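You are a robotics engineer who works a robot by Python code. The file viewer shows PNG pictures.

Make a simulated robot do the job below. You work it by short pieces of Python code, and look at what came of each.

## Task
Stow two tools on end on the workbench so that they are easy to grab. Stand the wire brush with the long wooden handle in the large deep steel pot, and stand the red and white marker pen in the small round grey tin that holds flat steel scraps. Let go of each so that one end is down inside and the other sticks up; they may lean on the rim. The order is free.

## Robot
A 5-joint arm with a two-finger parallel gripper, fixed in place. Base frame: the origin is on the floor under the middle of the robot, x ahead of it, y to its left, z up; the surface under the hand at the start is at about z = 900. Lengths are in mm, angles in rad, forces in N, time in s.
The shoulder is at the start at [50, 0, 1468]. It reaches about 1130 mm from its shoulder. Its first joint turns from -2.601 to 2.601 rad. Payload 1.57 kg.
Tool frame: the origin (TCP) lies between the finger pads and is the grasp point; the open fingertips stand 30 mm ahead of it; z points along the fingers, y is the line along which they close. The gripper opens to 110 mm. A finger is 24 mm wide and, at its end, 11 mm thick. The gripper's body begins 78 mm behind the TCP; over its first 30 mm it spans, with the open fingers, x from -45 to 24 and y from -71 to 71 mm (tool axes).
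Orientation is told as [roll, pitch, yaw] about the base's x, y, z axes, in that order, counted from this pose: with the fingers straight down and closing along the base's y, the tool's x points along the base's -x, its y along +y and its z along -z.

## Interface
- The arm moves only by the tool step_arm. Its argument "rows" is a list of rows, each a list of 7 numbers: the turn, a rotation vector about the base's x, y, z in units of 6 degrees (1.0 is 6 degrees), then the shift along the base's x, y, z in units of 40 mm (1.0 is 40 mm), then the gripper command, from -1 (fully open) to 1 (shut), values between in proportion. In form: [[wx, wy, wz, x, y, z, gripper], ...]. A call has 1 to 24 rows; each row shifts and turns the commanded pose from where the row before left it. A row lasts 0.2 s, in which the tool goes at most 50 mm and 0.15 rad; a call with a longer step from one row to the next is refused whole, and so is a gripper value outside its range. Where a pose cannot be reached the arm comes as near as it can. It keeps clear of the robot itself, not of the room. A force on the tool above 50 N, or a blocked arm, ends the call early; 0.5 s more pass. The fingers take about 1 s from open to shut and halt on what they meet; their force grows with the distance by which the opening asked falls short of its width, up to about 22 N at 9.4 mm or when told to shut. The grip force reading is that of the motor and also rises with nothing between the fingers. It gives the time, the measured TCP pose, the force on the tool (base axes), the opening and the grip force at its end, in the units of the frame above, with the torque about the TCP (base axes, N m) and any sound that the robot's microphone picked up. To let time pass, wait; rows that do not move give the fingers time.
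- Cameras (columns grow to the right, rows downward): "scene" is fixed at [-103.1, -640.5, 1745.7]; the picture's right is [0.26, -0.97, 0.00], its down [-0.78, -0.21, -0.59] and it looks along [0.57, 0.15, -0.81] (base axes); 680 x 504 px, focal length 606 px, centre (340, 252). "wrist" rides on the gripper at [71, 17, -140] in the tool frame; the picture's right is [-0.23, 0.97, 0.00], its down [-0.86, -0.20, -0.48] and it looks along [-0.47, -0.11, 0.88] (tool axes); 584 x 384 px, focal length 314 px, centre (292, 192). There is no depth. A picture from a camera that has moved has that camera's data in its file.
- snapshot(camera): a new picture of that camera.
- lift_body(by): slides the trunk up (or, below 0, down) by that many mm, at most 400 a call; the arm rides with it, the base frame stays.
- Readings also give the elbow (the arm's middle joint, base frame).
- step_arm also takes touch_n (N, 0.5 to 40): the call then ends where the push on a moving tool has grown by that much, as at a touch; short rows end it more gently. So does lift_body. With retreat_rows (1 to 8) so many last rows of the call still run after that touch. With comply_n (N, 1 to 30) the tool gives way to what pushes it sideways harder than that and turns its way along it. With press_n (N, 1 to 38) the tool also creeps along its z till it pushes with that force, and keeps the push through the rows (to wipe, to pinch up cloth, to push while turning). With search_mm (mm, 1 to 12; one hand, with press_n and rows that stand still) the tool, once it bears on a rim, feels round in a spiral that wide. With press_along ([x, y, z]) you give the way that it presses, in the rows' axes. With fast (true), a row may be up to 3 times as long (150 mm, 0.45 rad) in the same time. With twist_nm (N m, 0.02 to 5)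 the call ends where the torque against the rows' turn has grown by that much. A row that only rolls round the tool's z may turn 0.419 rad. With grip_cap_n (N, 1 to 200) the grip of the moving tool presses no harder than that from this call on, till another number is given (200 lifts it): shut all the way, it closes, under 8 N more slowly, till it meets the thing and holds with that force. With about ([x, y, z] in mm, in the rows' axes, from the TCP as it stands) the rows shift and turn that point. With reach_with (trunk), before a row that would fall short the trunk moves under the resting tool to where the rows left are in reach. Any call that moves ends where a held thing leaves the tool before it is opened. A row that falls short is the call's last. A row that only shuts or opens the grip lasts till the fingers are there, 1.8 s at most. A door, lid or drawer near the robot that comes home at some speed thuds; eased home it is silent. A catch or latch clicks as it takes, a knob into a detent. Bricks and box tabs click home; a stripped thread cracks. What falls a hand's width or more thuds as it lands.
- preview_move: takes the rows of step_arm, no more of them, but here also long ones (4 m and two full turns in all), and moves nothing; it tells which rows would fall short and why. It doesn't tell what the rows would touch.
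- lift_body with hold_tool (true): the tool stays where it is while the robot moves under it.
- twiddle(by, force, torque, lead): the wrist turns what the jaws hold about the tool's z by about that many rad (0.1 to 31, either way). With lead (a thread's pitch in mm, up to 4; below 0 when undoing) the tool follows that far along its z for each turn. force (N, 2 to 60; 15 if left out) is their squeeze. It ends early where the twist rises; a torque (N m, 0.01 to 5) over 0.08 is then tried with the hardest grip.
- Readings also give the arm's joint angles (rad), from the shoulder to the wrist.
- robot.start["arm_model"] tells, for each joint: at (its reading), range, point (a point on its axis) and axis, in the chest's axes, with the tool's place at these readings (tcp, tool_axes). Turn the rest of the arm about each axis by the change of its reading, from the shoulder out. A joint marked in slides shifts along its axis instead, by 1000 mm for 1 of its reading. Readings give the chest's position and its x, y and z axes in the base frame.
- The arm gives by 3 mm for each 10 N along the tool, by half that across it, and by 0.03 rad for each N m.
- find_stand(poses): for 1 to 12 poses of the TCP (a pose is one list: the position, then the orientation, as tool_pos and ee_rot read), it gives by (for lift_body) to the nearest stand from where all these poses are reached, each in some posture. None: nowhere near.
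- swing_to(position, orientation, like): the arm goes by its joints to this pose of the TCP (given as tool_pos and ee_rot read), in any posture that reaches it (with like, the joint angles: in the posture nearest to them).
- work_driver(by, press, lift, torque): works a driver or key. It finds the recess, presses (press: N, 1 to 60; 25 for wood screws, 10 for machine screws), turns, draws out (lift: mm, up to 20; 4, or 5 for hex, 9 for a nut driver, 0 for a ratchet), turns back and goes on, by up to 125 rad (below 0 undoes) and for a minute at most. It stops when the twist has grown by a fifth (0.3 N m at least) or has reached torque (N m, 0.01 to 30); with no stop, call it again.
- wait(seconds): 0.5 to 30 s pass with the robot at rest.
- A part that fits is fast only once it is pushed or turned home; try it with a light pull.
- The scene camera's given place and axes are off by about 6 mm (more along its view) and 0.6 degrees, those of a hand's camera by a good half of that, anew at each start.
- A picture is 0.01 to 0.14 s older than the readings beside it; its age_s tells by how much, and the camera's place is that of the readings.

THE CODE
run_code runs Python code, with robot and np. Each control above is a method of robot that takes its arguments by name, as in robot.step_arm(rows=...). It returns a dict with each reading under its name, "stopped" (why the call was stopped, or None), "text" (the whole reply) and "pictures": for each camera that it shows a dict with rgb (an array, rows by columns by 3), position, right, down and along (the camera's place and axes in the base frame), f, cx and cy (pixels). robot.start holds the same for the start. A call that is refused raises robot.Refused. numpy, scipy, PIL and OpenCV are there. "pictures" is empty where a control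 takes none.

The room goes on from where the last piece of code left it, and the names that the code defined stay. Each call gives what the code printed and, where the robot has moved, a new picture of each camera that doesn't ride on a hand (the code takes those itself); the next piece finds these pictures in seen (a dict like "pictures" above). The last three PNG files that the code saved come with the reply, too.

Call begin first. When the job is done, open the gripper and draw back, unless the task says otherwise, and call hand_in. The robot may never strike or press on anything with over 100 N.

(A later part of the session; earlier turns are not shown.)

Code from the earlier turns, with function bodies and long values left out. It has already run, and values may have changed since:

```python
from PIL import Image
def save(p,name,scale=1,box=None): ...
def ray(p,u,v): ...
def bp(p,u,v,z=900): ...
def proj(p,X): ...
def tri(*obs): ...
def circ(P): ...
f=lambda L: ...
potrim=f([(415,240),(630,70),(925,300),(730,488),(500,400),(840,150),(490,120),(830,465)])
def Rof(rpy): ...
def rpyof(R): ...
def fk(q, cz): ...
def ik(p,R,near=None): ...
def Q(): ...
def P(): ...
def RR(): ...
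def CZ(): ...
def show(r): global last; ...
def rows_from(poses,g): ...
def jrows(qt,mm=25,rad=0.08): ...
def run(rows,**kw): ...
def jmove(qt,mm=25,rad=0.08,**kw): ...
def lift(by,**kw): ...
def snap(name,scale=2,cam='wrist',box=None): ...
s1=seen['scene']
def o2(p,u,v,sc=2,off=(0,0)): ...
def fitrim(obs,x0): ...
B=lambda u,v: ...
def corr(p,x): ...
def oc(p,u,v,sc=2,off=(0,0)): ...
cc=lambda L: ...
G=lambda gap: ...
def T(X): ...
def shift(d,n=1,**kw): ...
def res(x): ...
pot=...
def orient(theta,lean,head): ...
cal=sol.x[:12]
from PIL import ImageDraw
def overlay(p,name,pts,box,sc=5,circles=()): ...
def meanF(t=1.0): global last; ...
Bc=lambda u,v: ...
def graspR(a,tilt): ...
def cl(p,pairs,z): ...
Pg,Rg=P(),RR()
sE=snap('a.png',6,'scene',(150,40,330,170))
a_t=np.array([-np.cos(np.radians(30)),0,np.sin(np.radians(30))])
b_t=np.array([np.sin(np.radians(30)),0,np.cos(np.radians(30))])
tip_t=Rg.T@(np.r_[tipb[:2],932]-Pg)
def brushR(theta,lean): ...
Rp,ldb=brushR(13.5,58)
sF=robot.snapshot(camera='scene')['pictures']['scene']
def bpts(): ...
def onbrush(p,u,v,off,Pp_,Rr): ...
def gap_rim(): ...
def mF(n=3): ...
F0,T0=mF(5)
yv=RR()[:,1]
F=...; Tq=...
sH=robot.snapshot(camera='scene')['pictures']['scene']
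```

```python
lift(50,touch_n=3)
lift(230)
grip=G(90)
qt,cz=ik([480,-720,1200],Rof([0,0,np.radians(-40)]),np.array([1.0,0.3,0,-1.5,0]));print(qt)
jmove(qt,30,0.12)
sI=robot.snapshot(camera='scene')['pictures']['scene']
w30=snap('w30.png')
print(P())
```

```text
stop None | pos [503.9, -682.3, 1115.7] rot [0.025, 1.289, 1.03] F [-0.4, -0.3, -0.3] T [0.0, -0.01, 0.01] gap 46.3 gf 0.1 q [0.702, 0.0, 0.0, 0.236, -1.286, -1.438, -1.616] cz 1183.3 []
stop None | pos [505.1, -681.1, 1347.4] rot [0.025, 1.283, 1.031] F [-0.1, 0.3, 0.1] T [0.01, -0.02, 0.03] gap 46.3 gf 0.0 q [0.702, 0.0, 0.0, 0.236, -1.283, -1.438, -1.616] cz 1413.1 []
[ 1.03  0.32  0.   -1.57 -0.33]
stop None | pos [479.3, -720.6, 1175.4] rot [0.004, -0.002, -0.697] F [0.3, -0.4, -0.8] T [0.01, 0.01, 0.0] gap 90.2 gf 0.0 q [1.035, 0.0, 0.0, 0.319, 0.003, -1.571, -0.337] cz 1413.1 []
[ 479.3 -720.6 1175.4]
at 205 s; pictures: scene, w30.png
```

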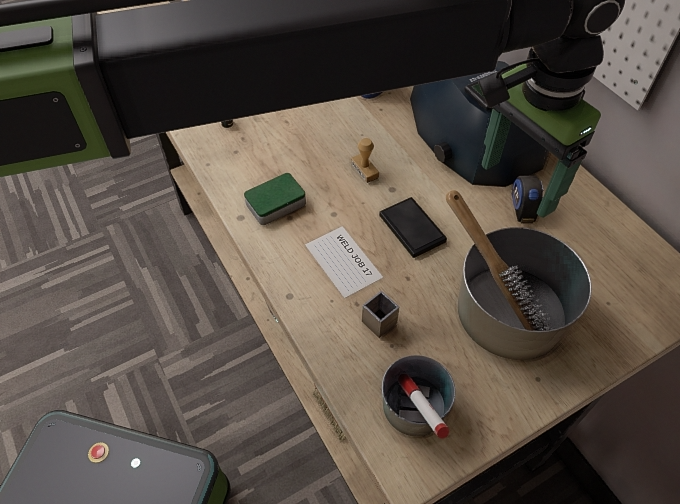

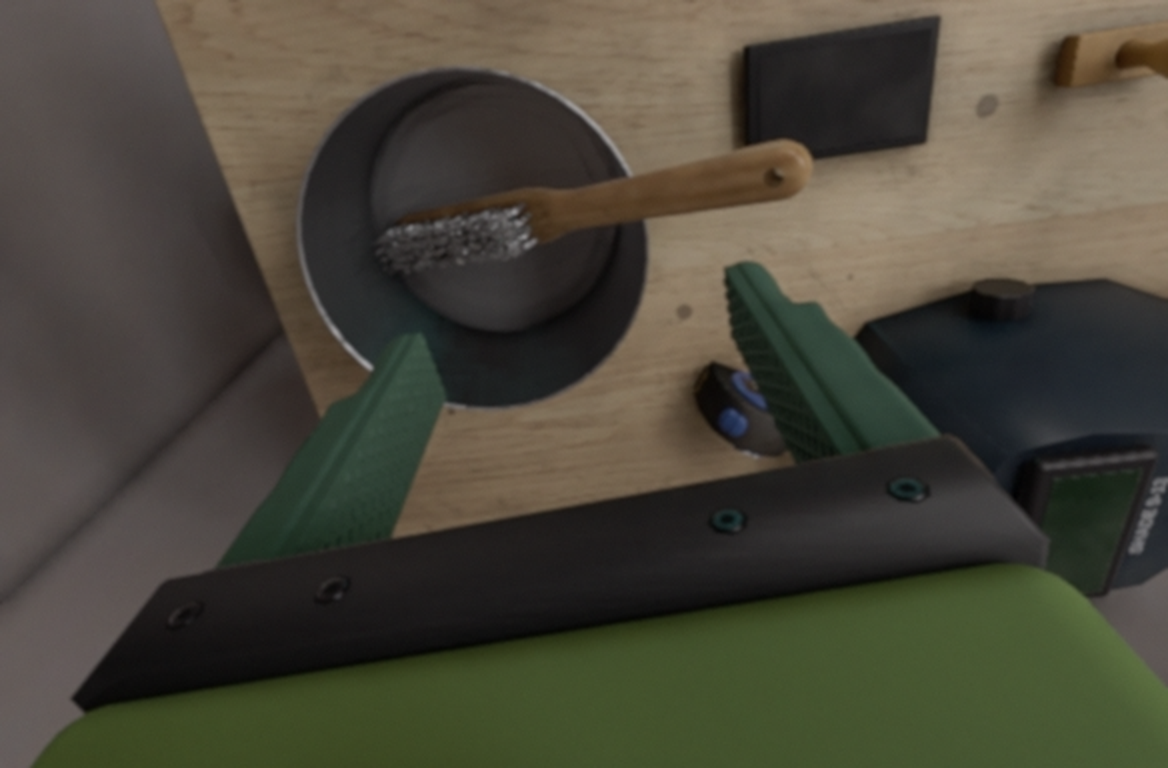

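```python
save(sI,'b.png',5,(430,175,610,365))
Xh,e=tri(oc(w30,776,176),oc(sI,453,197,1));print('hole',Xh,e)
Xs,e=tri(oc(w30,543,215),oc(sI,498,268,1));print('shoulder',Xs,e)
d=Xh-Xs;print(np.linalg.norm(d),np.degrees(np.arccos(d[2]/np.linalg.norm(d))), 'tip',Xh-d/np.linalg.norm(d)*255)
print(fitrim(cc([o2(w30,u,v) for u,v in [(300,220),(340,120),(450,68),(560,97),(630,170),(645,270),(590,370),(490,406),(345,345)]]+[(sI,u,v) for _,u,v in [(0,*x) for x in potrim]]),pot))
```

```text
hole [ 527.93 -645.44 1048.6 ] [2.7, 1.3]
shoulder [ 464.77 -732.91  982.77] [1.2, 0.9]
126.3898528928263 58.61209133992191 tip [ 400.5  -821.93  915.79]
(array([ 448.36, -771.89,  998.44,   90.85]), np.float64(1.28))
at 205 s; pictures: b.png
```

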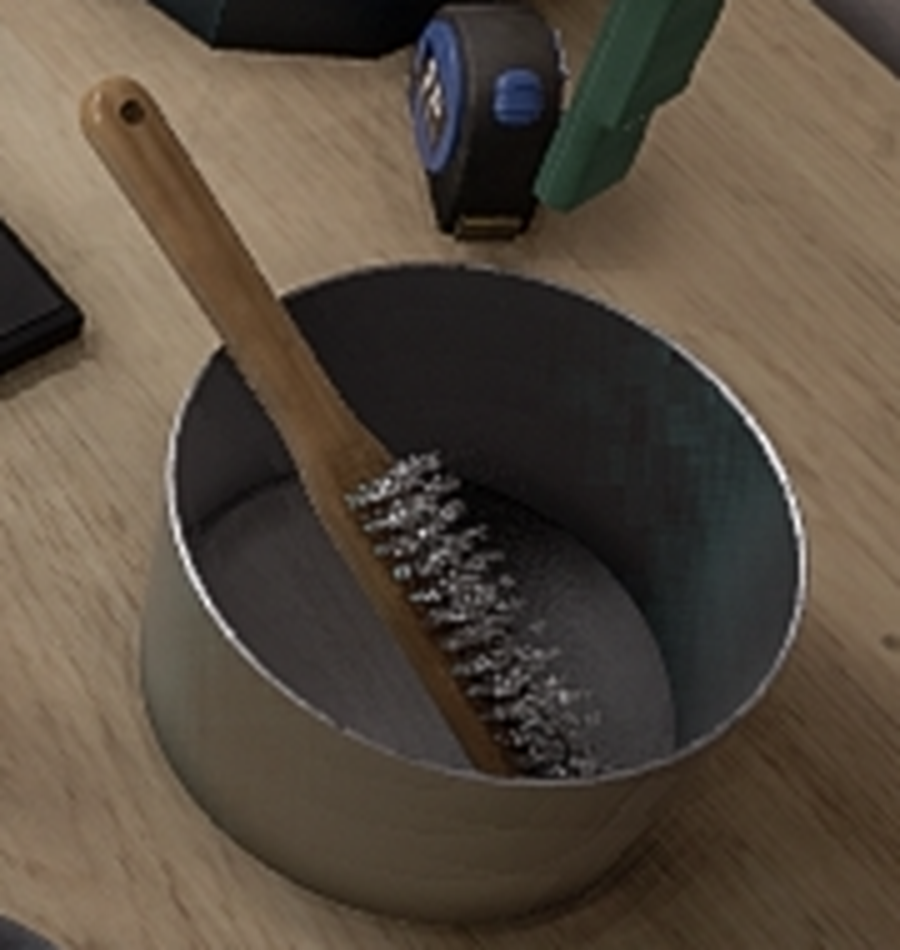

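```python
# poses that belong to the earlier pictures
PF,RF=np.array([500.0,-689.6,1187.4]),Rof([0.021,1.283,1.027])
PE,RE=np.array([676.1,-190.2,970.3]),Rof([0.0,-0.522,-0.825])
def bx(s,n,y): return tip_t-s*a_t+n*b_t+np.array([0,y,0])
def boxov(p,Pp_,Rr,name,box,sc,s0_,s1_,n0,n1,w,dx=(0,0)):
    pc=corr(p,cal)
    im=Image.fromarray(p['rgb']).crop(box);im=im.resize((im.width*sc,im.height*sc),Image.BICUBIC)
    im=im.point(lambda v:int(255*(v/255)**0.7));d=ImageDraw.Draw(im)
    g=lambda X:tuple((proj(pc,Pp_+Rr@X)+dx-box[:2]+.5)*sc-.5)
    import itertools
    V=list(itertools.product((s0_,s1_),(n0,n1),(-w,w)))
    for A in V:
        for Bq in V:
            if sum(x!=y for x,y in zip(A,Bq))==1: d.line([g(bx(*A)),g(bx(*Bq))],fill=(0,255,255))
    for nn in (-8,8):
        pts=[(130,-14),(60,-14),(12,-13)]+[(12-12*np.sin(t),-13*np.cos(t)) for t in np.linspace(0,np.pi,9)]+[(60,14),(130,14)]
        d.line([g(bx(s,nn,y)) for s,y in pts],fill=(255,255,0))
    im.save(name)
boxov(sF,PF,RF,'a.png',(485,170,545,265),10,10,120,8,32,11)
boxov(sE,PE,RE,'b.png',(225,85,315,140),11,10,120,8,32,11)
boxov(s1,Pg-3*Rg[:,1],Rg,'c.png',(225,95,315,150),11,10,120,8,32,11)
```

```text
at 205 s; pictures: a.png, b.png, c.png
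```

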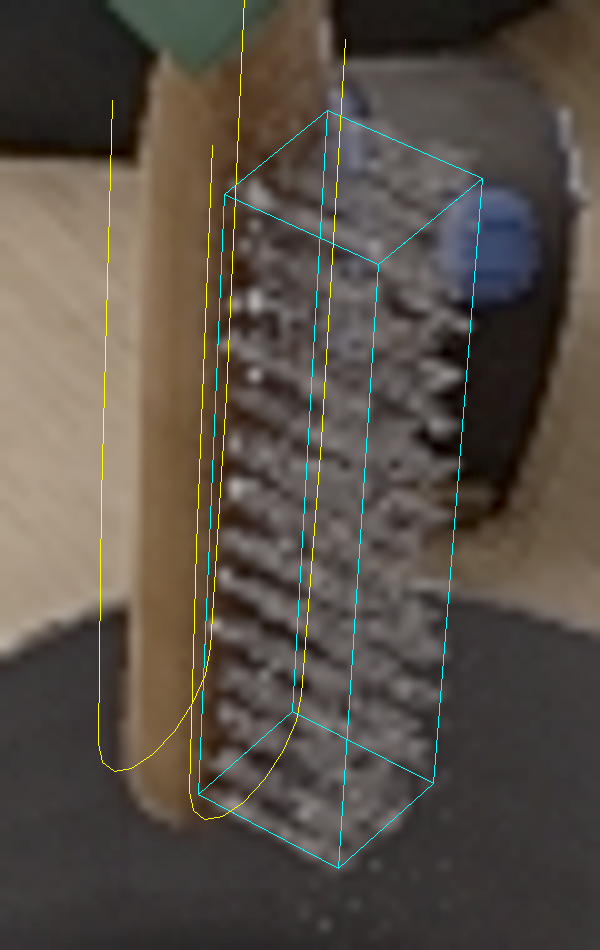

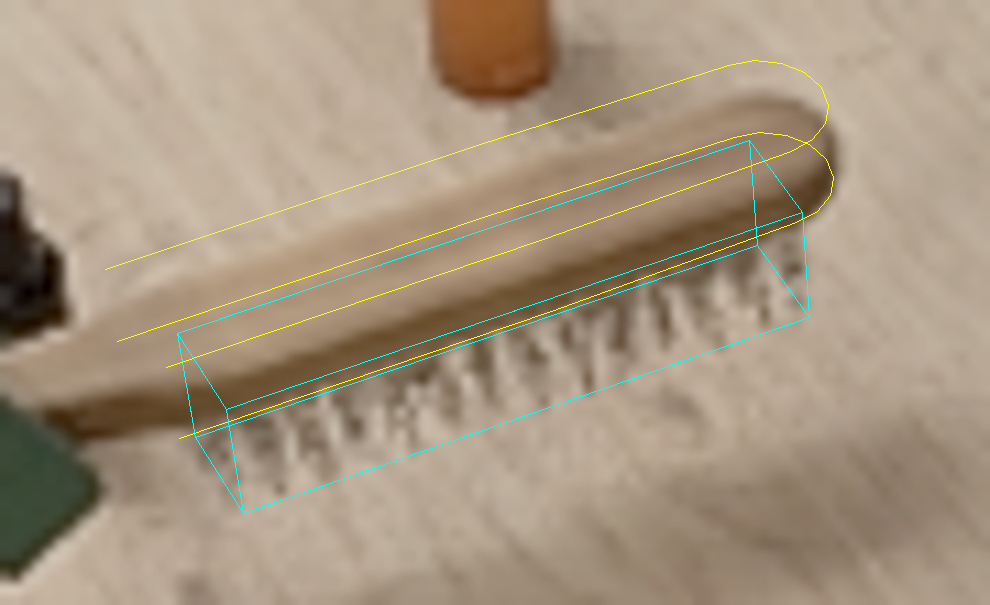

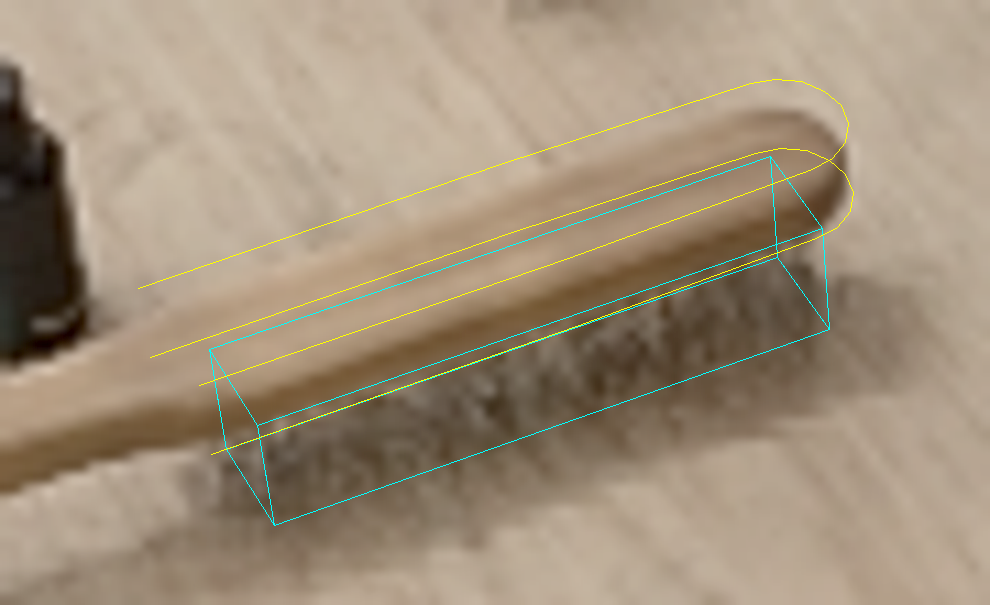

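```python
I5=lambda u,v:oc(sI,u,v,5,(430,175))
Xh,e=tri(oc(w30,778,176),I5(133,111));print('hole',Xh,e)
Xe,e=tri(oc(w30,793,167),I5(117,110));print('end ball',Xe,e)
Xn,e=tri(oc(w30,637,198),I5(262,330));print('at rim',Xn,e)
for (u,v),z in [((780,170),1042),((700,186),1025),((637,198),1009),((570,210),988),((530,215),975)]:
    X=bp(*oc(w30,u,v),z=z);print(X,np.degrees(np.arctan2(*(X[:2]-pot[:2])[::-1])),np.linalg.norm(X[:2]-pot[:2]))
```

```text
hole [ 527.3  -647.51 1051.5 ] [0.6, 0.3]
end ball [ 531.31 -641.92 1046.44] [1.9, 1.0]
at rim [ 496.63 -697.78  999.04] [2.6, 1.7]
[ 529.59 -644.43 1042.  ] 57.368262536720366 151.00916456629017
[ 511.1  -670.67 1025.  ] 58.04967755707171 118.94905964609906
[ 494.5  -694.07 1009.  ] 59.13256308160204 90.32943824274466
[ 474.35 -722.42  988.  ] 61.96675099081525 55.72486797510523
[ 460.02 -740.26  975.  ] 69.27500026693804 33.51340866743325
at 205 s; pictures: none, as the robot has not moved
```

```python
def axes(theta,lean):
    th,l=np.radians([theta,lean]);ldv=np.array([np.cos(l),np.sin(l),0]);up=np.array([0,0,1.])
    return -(np.sin(th)*ldv+np.cos(th)*up),-np.cos(th)*ldv+np.sin(th)*up
aw,bw=axes(59,54)
g_=np.radians(10)
zt=np.cos(g_)*aw-np.sin(g_)*bw;xt=np.cos(g_)*bw+np.sin(g_)*aw
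R2=np.c_[xt,np.cross(zt,xt),zt]
P2=np.array([529.5,-644.5,1044])+16*aw
qt,cz=ik(P2,R2,np.array([0.7,0.25,-0.9,-1.5,-1.6]));print(P2,qt,cz)
grip=G(50)
jmove(qt,25,0.1)
lift(P2[2]+70-P()[2])
w31=snap('w31.png')
```

```text
[ 521.44 -655.6  1035.76] [ 0.72  0.25 -0.85 -1.5  -1.63] 1191.5702278953818
stop None | pos [522.7, -658.8, 1257.9] rot [0.001, 0.852, 0.942] F [-0.5, 0.5, 0.3] T [-0.01, -0.01, 0.0] gap 49.9 gf 0.0 q [0.726, 0.0, 0.0, 0.253, -0.85, -1.497, -1.635] cz 1414.2 []
stop None | pos [523.1, -657.5, 1108.4] rot [-0.002, 0.854, 0.939] F [-0.2, -0.2, 0.7] T [0.0, 0.0, 0.02] gap 49.9 gf 0.1 q [0.724, 0.0, 0.0, 0.253, -0.852, -1.497, -1.634] cz 1262.6 []
at 212 s; pictures: scene, w31.png
```

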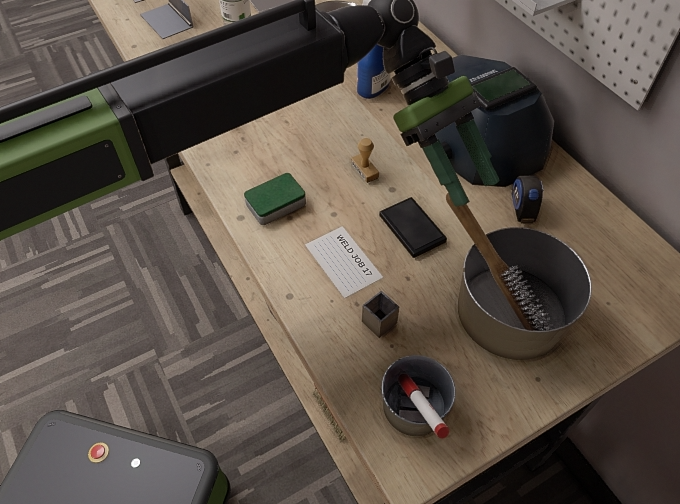

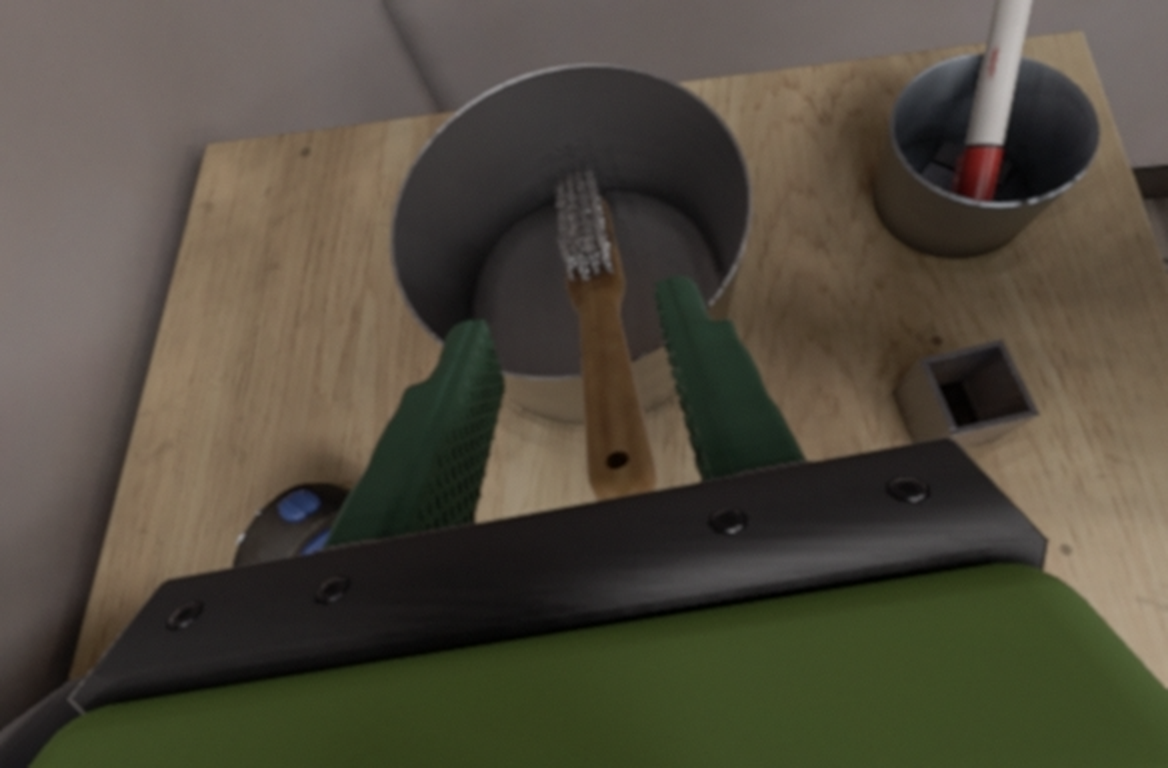

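```python
Xh,e=tri(oc(w30,778,176),I5(133,111),oc(w31,617,460));print('hole',Xh,e,T(Xh))
for n,A,Bq in [('bristle far',(575,172),(380,250)),('bristle near',(588,262),(518,235)),('shoulder',(597,292),(545,214)),('rim',(606,372),(637,198))]:
    X,e=tri(oc(w31,*A),oc(w30,*Bq));print(n,X,e,T(X))
o_=Xh-7*bw
def onpl(p,u,v,off):
    o,d=ray(*oc(p,u,v));t=((o_+off*bw-o)@bw)/(d@bw);return o+d*t
for A,Bq,off in [((588,470),(653,462),2),((583,375),(631,365),2),((580,322),(621,315),2),((569,290),(625,283),2),((556,190),(599,180),30),((562,260),(610,250),30)]:
    X1,X2=onpl(w31,*A,off),onpl(w31,*Bq,off);X=(X1+X2)/2;print(X,'s',(255-(X-o_)@aw).round(0),'y',T(X)[1].round(1),'w',(T(X2)-T(X1))[1].round(1))
```

```text
hole [ 526.56 -648.39 1053.31] [1.7, 0.6, 2.7] [-47.71   2.65  29.1 ]
bristle far [ 402.11 -825.69  937.22] [2.3, 2.5] [  7.06  -1.16 268.66]
bristle near [ 459.54 -749.48  986.39] [0.8, 0.8] [-18.56  -2.71 164.42]
shoulder [ 466.34 -734.37  981.81] [1.2, 1.2] [-32.66   0.71 155.21]
rim [ 497.   -695.74  997.33] [0.4, 0.4] [-53.34  -1.31 107.86]
[ 527.23 -649.42 1047.21] s 251.0 y 1.5 w 22.7
[ 499.99 -688.49 1018.6 ] s 196.0 y 0.5 w 20.4
[ 480.12 -716.5   997.96] s 156.0 y 0.1 w 19.4
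[ 465.07 -737.43  982.47] s 126.0 y -0.1 w 28.6
[ 423.91 -796.22  972.02] s 59.0 y -1.4 w 24.7
[ 466.47 -735.39 1016.62] s 145.0 y -0.0 w 22.2
at 212 s; pictures: none, as the robot has not moved
```

```python
P2=Xh-8*bw+14*aw;print(P2)
d=P2-P();d[2]=0;d-=RR()[:,1]*(d@RR()[:,1]);d+=RR()[:,1]*0.8
shift(d)
lift(P2[2]-P()[2],touch_n=2.5)
w32=snap('w32.png')
sJ=snap('b.png',5,'scene',(400,140,610,365))
```

```text
[ 521.93 -654.76 1039.24]
stop None | pos [522.2, -655.1, 1106.3] rot [-0.002, 0.854, 0.939] F [-0.3, -0.5, -1.2] T [0.03, -0.01, 0.0] gap 49.9 gf 0.2 q [0.723, 0.0, 0.0, 0.251, -0.853, -1.499, -1.632] cz 1262.6 []
stop None | pos [523.0, -655.4, 1039.7] rot [-0.002, 0.854, 0.939] F [-0.1, -0.1, 0.1] T [0.02, 0.02, -0.04] gap 49.9 gf 0.1 q [0.723, 0.0, 0.0, 0.251, -0.852, -1.499, -1.632] cz 1197.3 []
at 217 s; pictures: scene, w32.png, b.png
```

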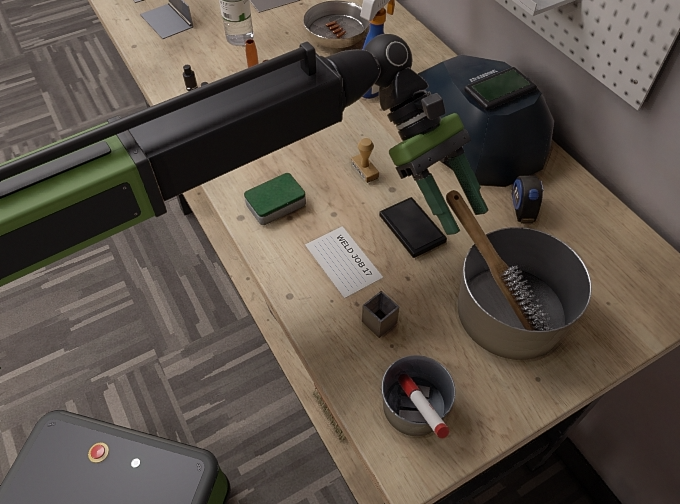

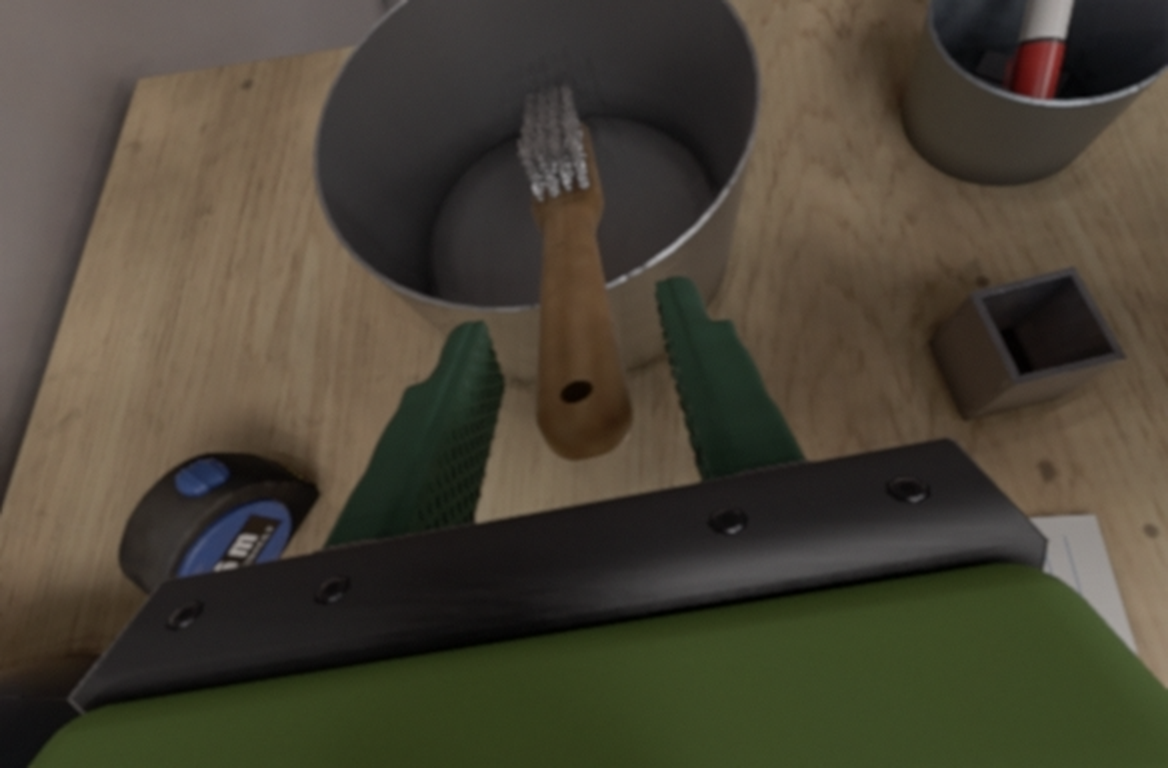

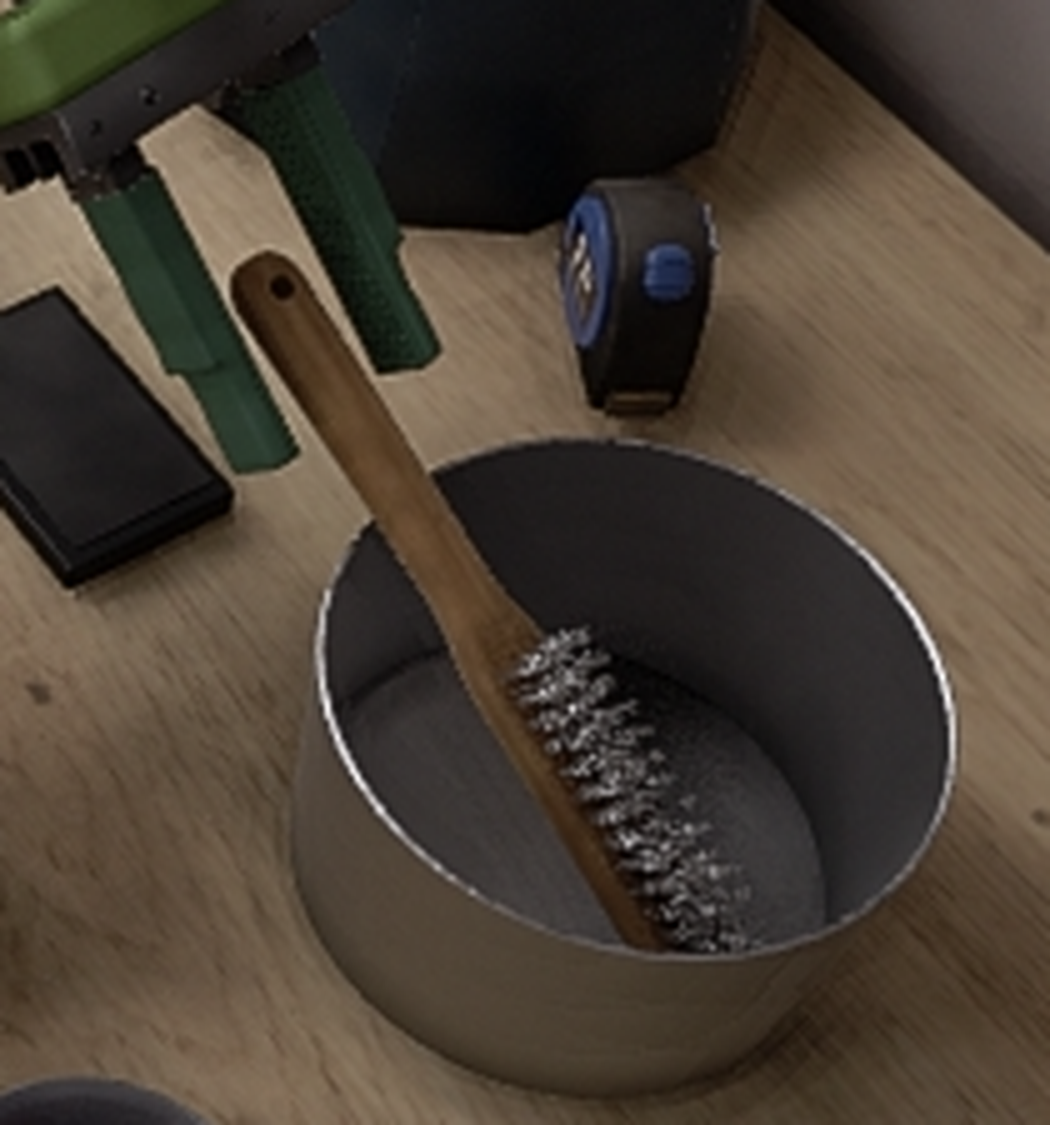

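```python
Xh,e=tri(oc(w30,778,176),oc(w31,617,460),oc(w32,576,391),oc(sJ,282,288,5,(400,140)));print('hole',Xh,e,T(Xh))
Xbf,e=tri(oc(w31,575,172),oc(w30,380,250),oc(w32,548,89));print('bristle far',Xbf,e,T(Xbf))
Xsh,e=tri(oc(w31,597,292),oc(w30,545,214),oc(w32,568,212));print('shoulder',Xsh,e,T(Xsh))
for sx_ in (-12,12):
    X=P()+RR()@[sx_,0,30];print(X,np.linalg.norm(X[:2]-pot[:2]))
grip=G(30);run([[0,0,0,0,0,0,grip]])
grip=1.0;run([[0,0,0,0,0,0,grip]]*3)
Pg2,Rg2=P(),RR()
w33=snap('w33.png')
```

```text
hole [ 526.33 -648.5  1053.18] [1.9, 2.6, 1.1, 0.9] [  5.21   1.36 -14.54]
bristle far [ 402.56 -826.18  937.15] [1.8, 3.0, 1.2] [ 59.96  -3.22 224.91]
shoulder [ 466.28 -734.54  980.89] [1.3, 1.1, 0.4] [ 19.62  -0.75 112.03]
[ 514.35 -667.33 1010.94] 123.51222596952272
[ 505.03 -680.05 1029.04] 107.7844852321785
stop None | pos [522.9, -655.5, 1039.6] rot [0.0, 0.851, 0.938] F [0.4, 0.7, -0.3] T [0.02, 0.0, -0.02] gap 30.5 gf 0.1 q [0.723, 0.0, 0.0, 0.251, -0.852, -1.499, -1.632] cz 1197.2 []
stop None | pos [522.8, -655.3, 1039.3] rot [-0.003, 0.852, 0.94] F [0.9, 0.5, 2.0] T [-0.02, 0.05, -0.01] gap 22.9 gf 22.0 q [0.724, 0.0, 0.0, 0.251, -0.85, -1.497, -1.632] cz 1197.3 []
at 219 s; pictures: scene, w33.png
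```

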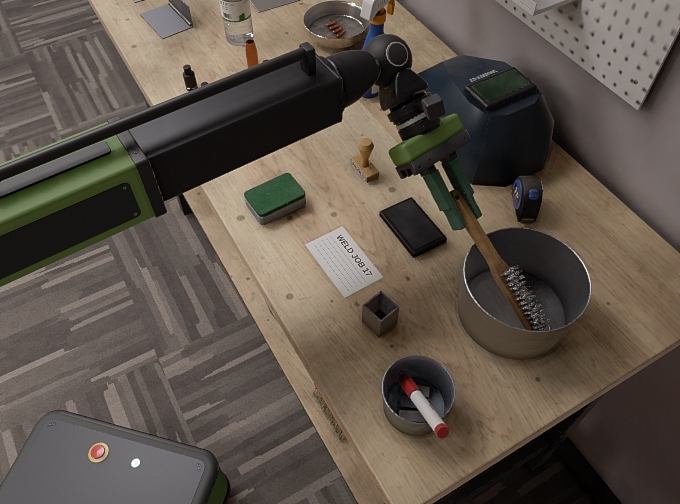

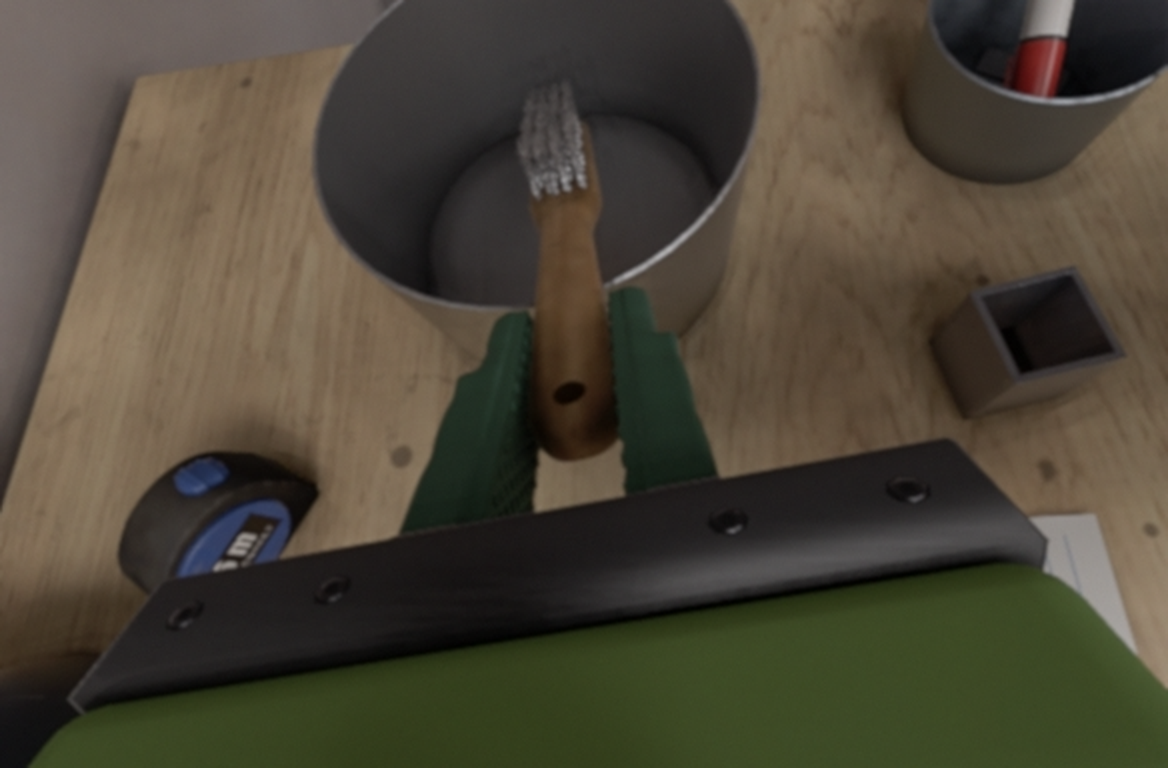

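```python
gam=np.radians(7.5)
a2=np.array([np.sin(gam),0,np.cos(gam)]);b2=np.array([np.cos(gam),0,-np.sin(gam)])
C2=np.array([60,-2,225.]);tip2=C2+10*a2-31*b2
def Rfrom(a,b): return np.c_[a,b,np.cross(a,b)]@np.c_[a2,b2,np.cross(a2,b2)].T
l54=np.array([np.cos(np.radians(54)),np.sin(np.radians(54)),0])
print('tip now',P()+RR()@tip2,(P()+RR()@tip2-pot[:3])@l54)
def goto_brush(R,tipw,rad=0.05,**kw):
    qt,cz=ik(tipw-R@tip2,R,Q())
    dz=cz-CZ()
    if dz>2: lift(dz)
    jmove(qt,12,rad,**kw)
    if dz<-2: lift(dz,touch_n=3)
    print('tip',P()+RR()@tip2)
lift(12,touch_n=6)
shift(l54*6)
w34=snap('w34.png',1.5)
goto_brush(Rfrom(*axes(47,54)),np.r_[pot[:2],922]-55*l54)
w35=snap('w35.png',1.5)
```

```text
tip now [ 407.06 -818.39  904.96] -62.00602268783283
stop None | pos [523.2, -655.3, 1049.4] rot [-0.001, 0.85, 0.94] F [-0.2, -0.8, -0.9] T [0.11, -0.05, 0.04] gap 22.4 gf 22.1 q [0.724, 0.0, 0.0, 0.251, -0.848, -1.499, -1.632] cz 1207.8 []
stop None | pos [525.3, -650.0, 1050.6] rot [-0.002, 0.853, 0.94] F [0.3, 0.4, -1.1] T [0.06, -0.06, 0.02] gap 22.3 gf 21.8 q [0.716, 0.0, 0.0, 0.25, -0.852, -1.504, -1.627] cz 1207.9 []
stop None | pos [526.6, -651.1, 1112.7] rot [0.0, 0.857, 0.94] F [0.6, -0.2, -1.3] T [0.09, -0.07, 0.02] gap 22.3 gf 22.4 q [0.714, 0.0, 0.0, 0.25, -0.855, -1.506, -1.625] cz 1268.8 []
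stop None | pos [519.1, -673.1, 1086.0] rot [0.003, 0.699, 0.941] F [0.6, 0.5, 0.5] T [-0.06, 0.07, 0.0] gap 22.3 gf 22.7 q [0.777, 0.0, 0.0, 0.264, -0.695, -1.478, -1.684] cz 1269.0 []
tip [ 415.79 -817.03  922.75]
at 224 s; pictures: scene, w34.png, w35.png
```

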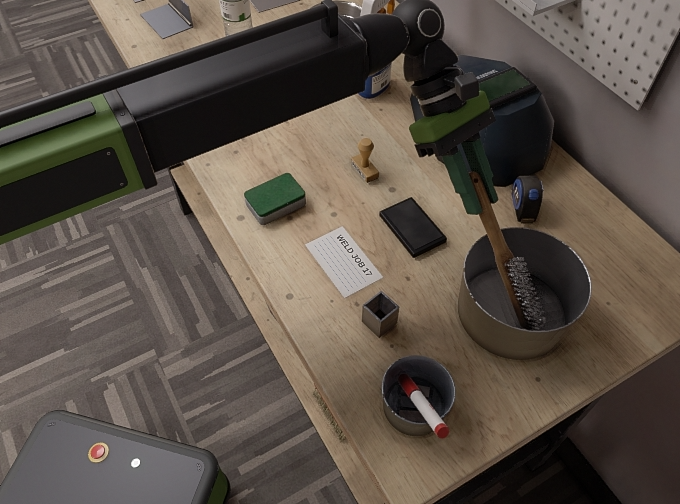

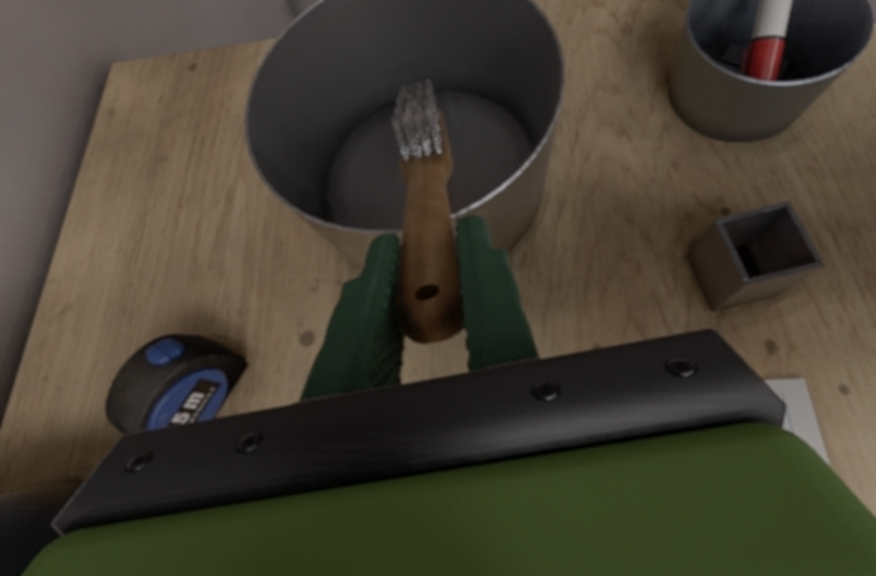

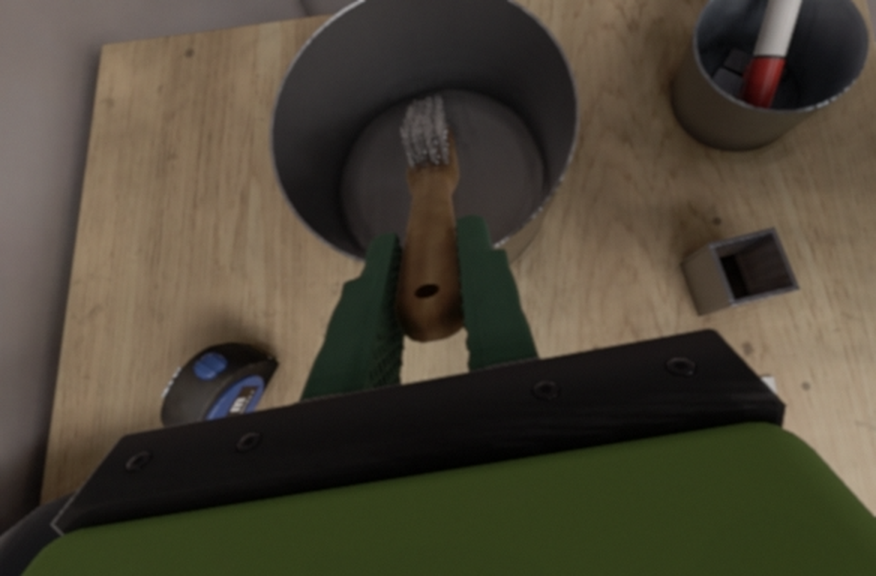

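```python
piv=np.array([-3,0,-8.]);D2=np.linalg.norm(C2-piv)
def corner_from(p,u,v,sc,Pp_=None,Rr=None):
    if Pp_ is None: Pp_,Rr=P(),RR()
    o,d=ray(*oc(p,u,v,sc));o=Rr.T@(o-Pp_)-piv;d=Rr.T@d
    t=-o@d+np.sqrt((o@d)**2-o@o+D2**2);return o+d*t+piv
print(corner_from(w33,547,84,2,Pg2,Rg2),corner_from(w35,427,97,1.5))
lift(45)
show(robot.wait(seconds=1))
w36=snap('w36.png',4,box=(200,20,380,240))
sK=snap('b.png',4,'scene',(400,90,610,365))
```

```text
[ 62.24  -4.32 224.35] [ 37.04   1.86 230.02]
stop None | pos [517.2, -673.6, 1129.8] rot [0.002, 0.693, 0.942] F [0.4, 0.1, -0.1] T [0.1, -0.09, 0.03] gap 22.3 gf 22.6 q [0.78, 0.0, 0.0, 0.264, -0.686, -1.477, -1.688] cz 1313.8 []
stop None | pos [517.3, -673.5, 1129.8] rot [0.002, 0.693, 0.942] F [-0.9, 0.4, -1.2] T [0.1, -0.01, 0.02] gap 22.6 gf 22.2 q [0.78, 0.0, 0.0, 0.264, -0.686, -1.477, -1.688] cz 1313.8 []
at 226 s; pictures: scene, w36.png, b.png
```

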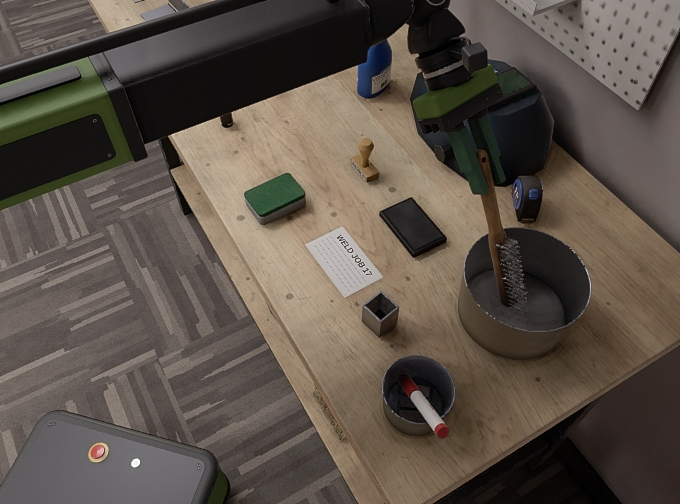

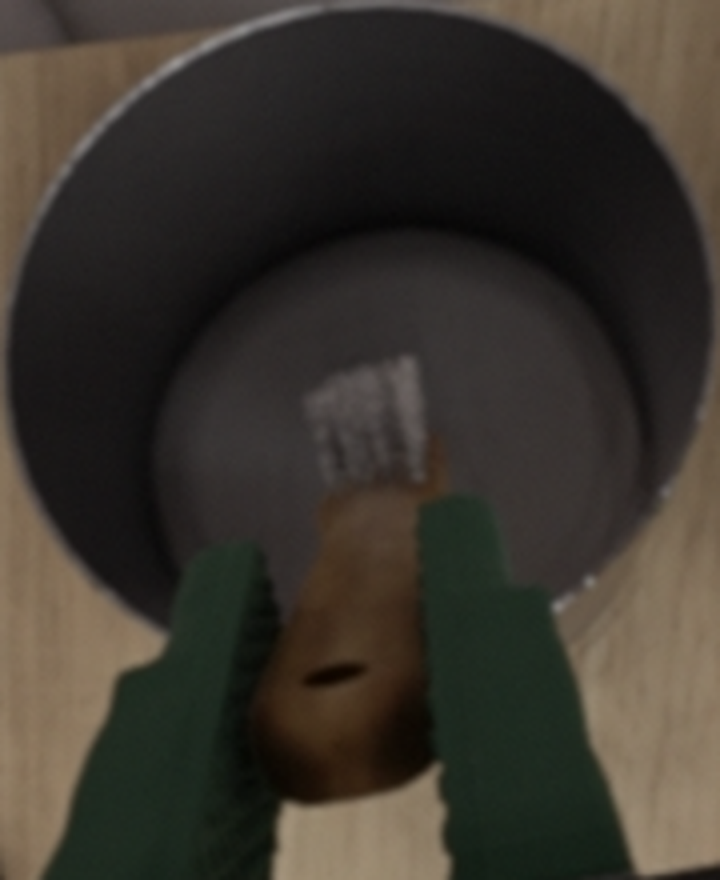

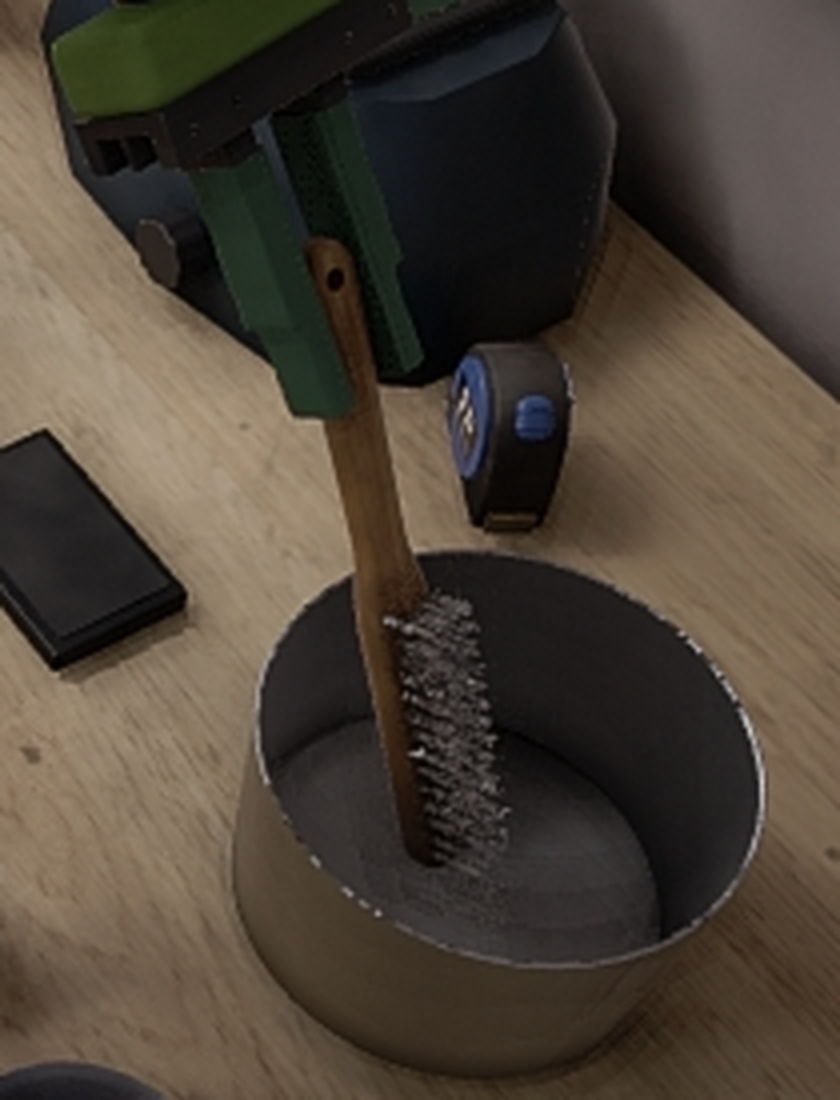

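```python
C0=C2.copy();gam0=gam
def update(Cn):
    global a2,b2,C2,tip2,gam
    ang=lambda X:np.arctan2((X-piv)[0],(X-piv)[2])
    gam=gam0+ang(Cn)-ang(C0);C2=Cn
    a2=np.array([np.sin(gam),0,np.cos(gam)]);b2=np.array([np.cos(gam),0,-np.sin(gam)]);tip2=C2+10*a2-31*b2
    print('gam',np.degrees(gam).round(1),'C',C2,'tip',P()+RR()@tip2,'tilt',np.degrees(np.arccos(-(RR()@a2)[2])).round(1))
update(corner_from(w36,370+800,367+80,4))
tip_t,a_t,b_t=tip2,a2,b2
boxov(sK,P(),RR(),'a.png',(470,140,550,320),6,10,120,8,31,10)
```

```text
gam -10.9 C [-16.75  -2.98 232.96] tip [ 452.51 -766.84  916.16] tilt 28.8
at 226 s; pictures: a.png
```

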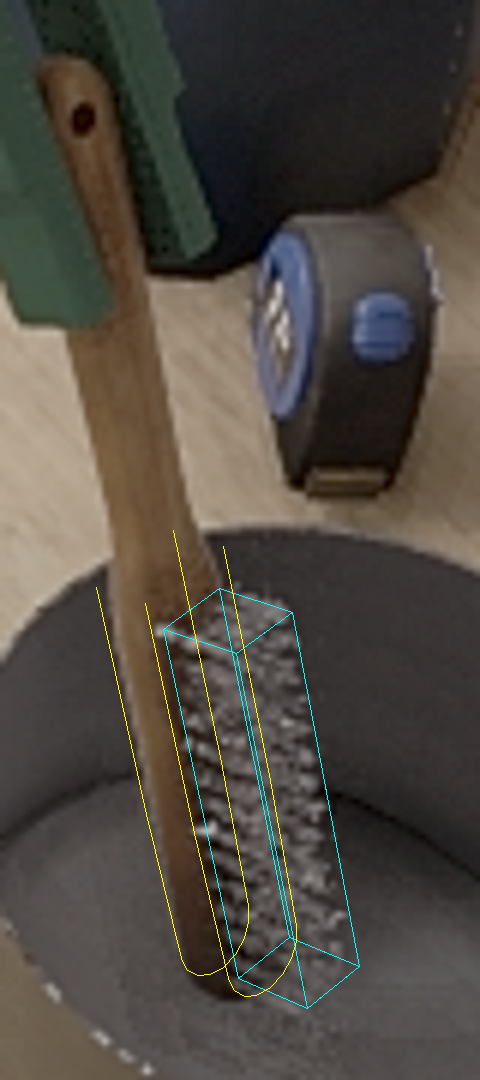

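```python
goto_brush(Rfrom(*axes(14,54)),np.r_[pot[:2],925])
goto_brush(Rfrom(*axes(0,54)),np.r_[pot[:2],930])
def cart_rows(Rs,tips):
    q=Q();poses=[fk(q,CZ())[:2]];qs=[]
    for R,tw in zip(Rs,tips):
        q,cz=ik(tw-R@tip2,R,q);qs.append(q);poses.append(fk(q,CZ())[:2])
    return rows_from(poses,grip),np.array(qs)
print(Q())
Rs=[Rfrom(*axes(0,l)) for l in np.linspace(54,54-176,24)[1:]]
rows,qs=cart_rows(Rs,[np.r_[pot[:2],930]]*23);print(qs[::4],qs[-1])
print(robot.preview_move(rows=rows)['text'])
w37=snap('w37.png',4,box=(200,20,380,240))
```

```text
stop None | pos [517.7, -674.5, 1191.7] rot [0.001, 0.693, 0.942] F [-0.6, -0.6, -1.6] T [0.08, -0.03, -0.02] gap 22.6 gf 21.8 q [0.78, 0.0, 0.0, 0.264, -0.688, -1.477, -1.688] cz 1376.0 []
stop None | pos [479.3, -726.3, 1160.1] rot [-0.004, 0.433, 0.941] F [0.6, 0.4, -1.6] T [0.05, 0.0, -0.01] gap 22.6 gf 22.1 q [0.923, 0.0, 0.0, 0.288, -0.415, -1.447, -1.838] cz 1376.6 []
tip [ 450.16 -772.94  924.46]
stop None | pos [478.7, -726.0, 1188.2] rot [-0.004, 0.433, 0.941] F [-0.4, -0.2, -0.8] T [0.0, -0.04, 0.01] gap 22.6 gf 21.8 q [0.923, 0.0, 0.0, 0.288, -0.414, -1.447, -1.838] cz 1404.4 []
stop None | pos [442.9, -771.1, 1171.7] rot [0.001, 0.192, 0.942] F [-0.4, -0.1, -1.6] T [0.0, -0.02, 0.0] gap 22.6 gf 22.1 q [1.052, 0.0, 0.0, 0.328, -0.175, -1.492, -1.988] cz 1405.9 []
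tip [ 446.86 -770.31  929.76]
[ 1.05  0.33 -0.17 -1.49 -1.99]
[[ 1.05  0.33 -0.18 -1.52 -1.85]
 [ 1.05  0.36 -0.18 -1.62 -1.33]
 [ 1.06  0.38 -0.14 -1.7  -0.81]
 [ 1.08  0.39 -0.05 -1.75 -0.29]
 [ 1.1   0.39  0.04 -1.76  0.23]
 [ 1.12  0.38  0.13 -1.71  0.75]] [ 1.13  0.37  0.16 -1.67  1.  ]
would fall short: row 11, 13, 15, 18 (row 11: joint 2 at its end (1 is at the shoulder); short by 2.0 mm and 0.14 rad; another posture of the arm reaches the last pose; with reach_with the robot looks for a place from which the rows are in reach)
at 232 s; pictures: scene, w37.png
```

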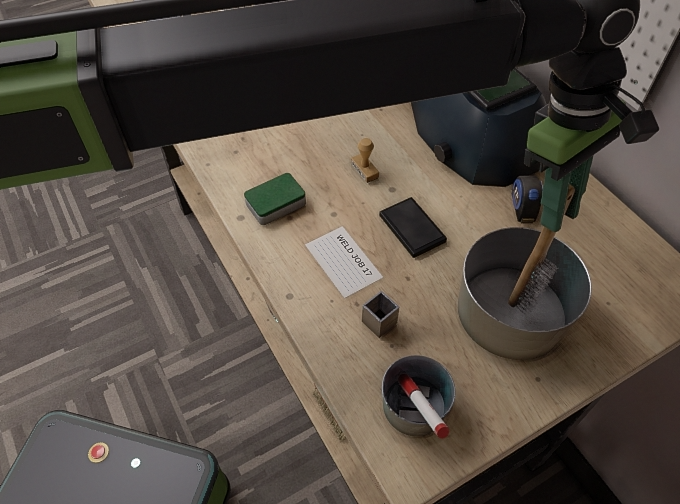

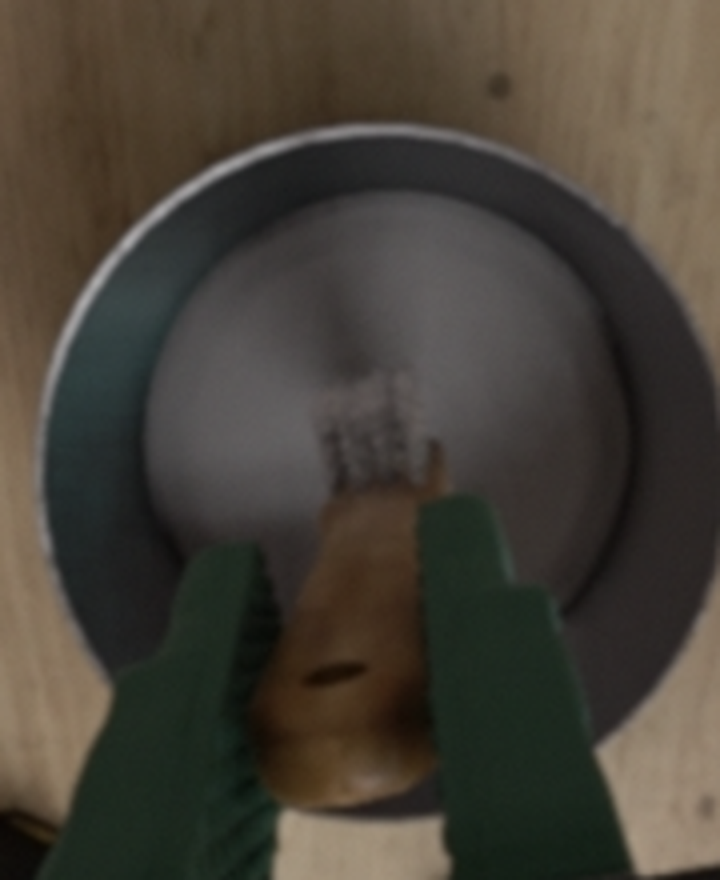

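```python
qt,cz=ik([*pot[:2],1170],Rof([0,0,np.radians(54)]),Q());print(qt,cz)
jmove(qt,10,0.05)
print('tip',P()+RR()@tip2)
qt2,cz=ik([*pot[:2],1170],Rof([0,0,np.radians(58-180)]),np.array([1.1,.35,0,-1.57,1.0]));print(qt2)
jmove(qt2,10,0.12)
print('tip',P()+RR()@tip2)
w38=snap('w38.png',4,box=(200,20,380,240))
sL=robot.snapshot(camera='scene')['pictures']['scene']
boxov(sL,P(),RR(),'a.png',(470,160,600,340),5,10,120,8,31,10)
```

```text
[ 1.09  0.35  0.   -1.57 -2.04] 1407.6
stop None | pos [447.8, -772.3, 1166.0] rot [0.0, -0.001, 0.943] F [-0.4, -0.9, -1.0] T [-0.04, 0.01, -0.02] gap 22.6 gf 21.6 q [1.094, 0.0, 0.0, 0.349, 0.0, -1.574, -2.037] cz 1405.5 []
tip [ 479.18 -734.13  929.13]
[ 1.09  0.35  0.   -1.57  1.03]
stop None | pos [446.9, -774.4, 1167.2] rot [-0.001, -0.005, -1.888] F [0.3, -0.2, -0.6] T [0.01, -0.03, 0.01] gap 22.6 gf 21.6 q [1.094, 0.0, 0.0, 0.349, -0.003, -1.567, 0.792] cz 1405.5 []
stop None | pos [446.6, -773.9, 1167.2] rot [-0.001, -0.003, -2.127] F [-0.3, -0.5, -1.3] T [0.04, 0.0, 0.03] gap 22.6 gf 21.8 q [1.094, 0.0, 0.0, 0.349, -0.003, -1.571, 1.033] cz 1405.5 []
tip [ 417.58 -814.49  930.43]
at 240 s; pictures: scene, w38.png, a.png
```

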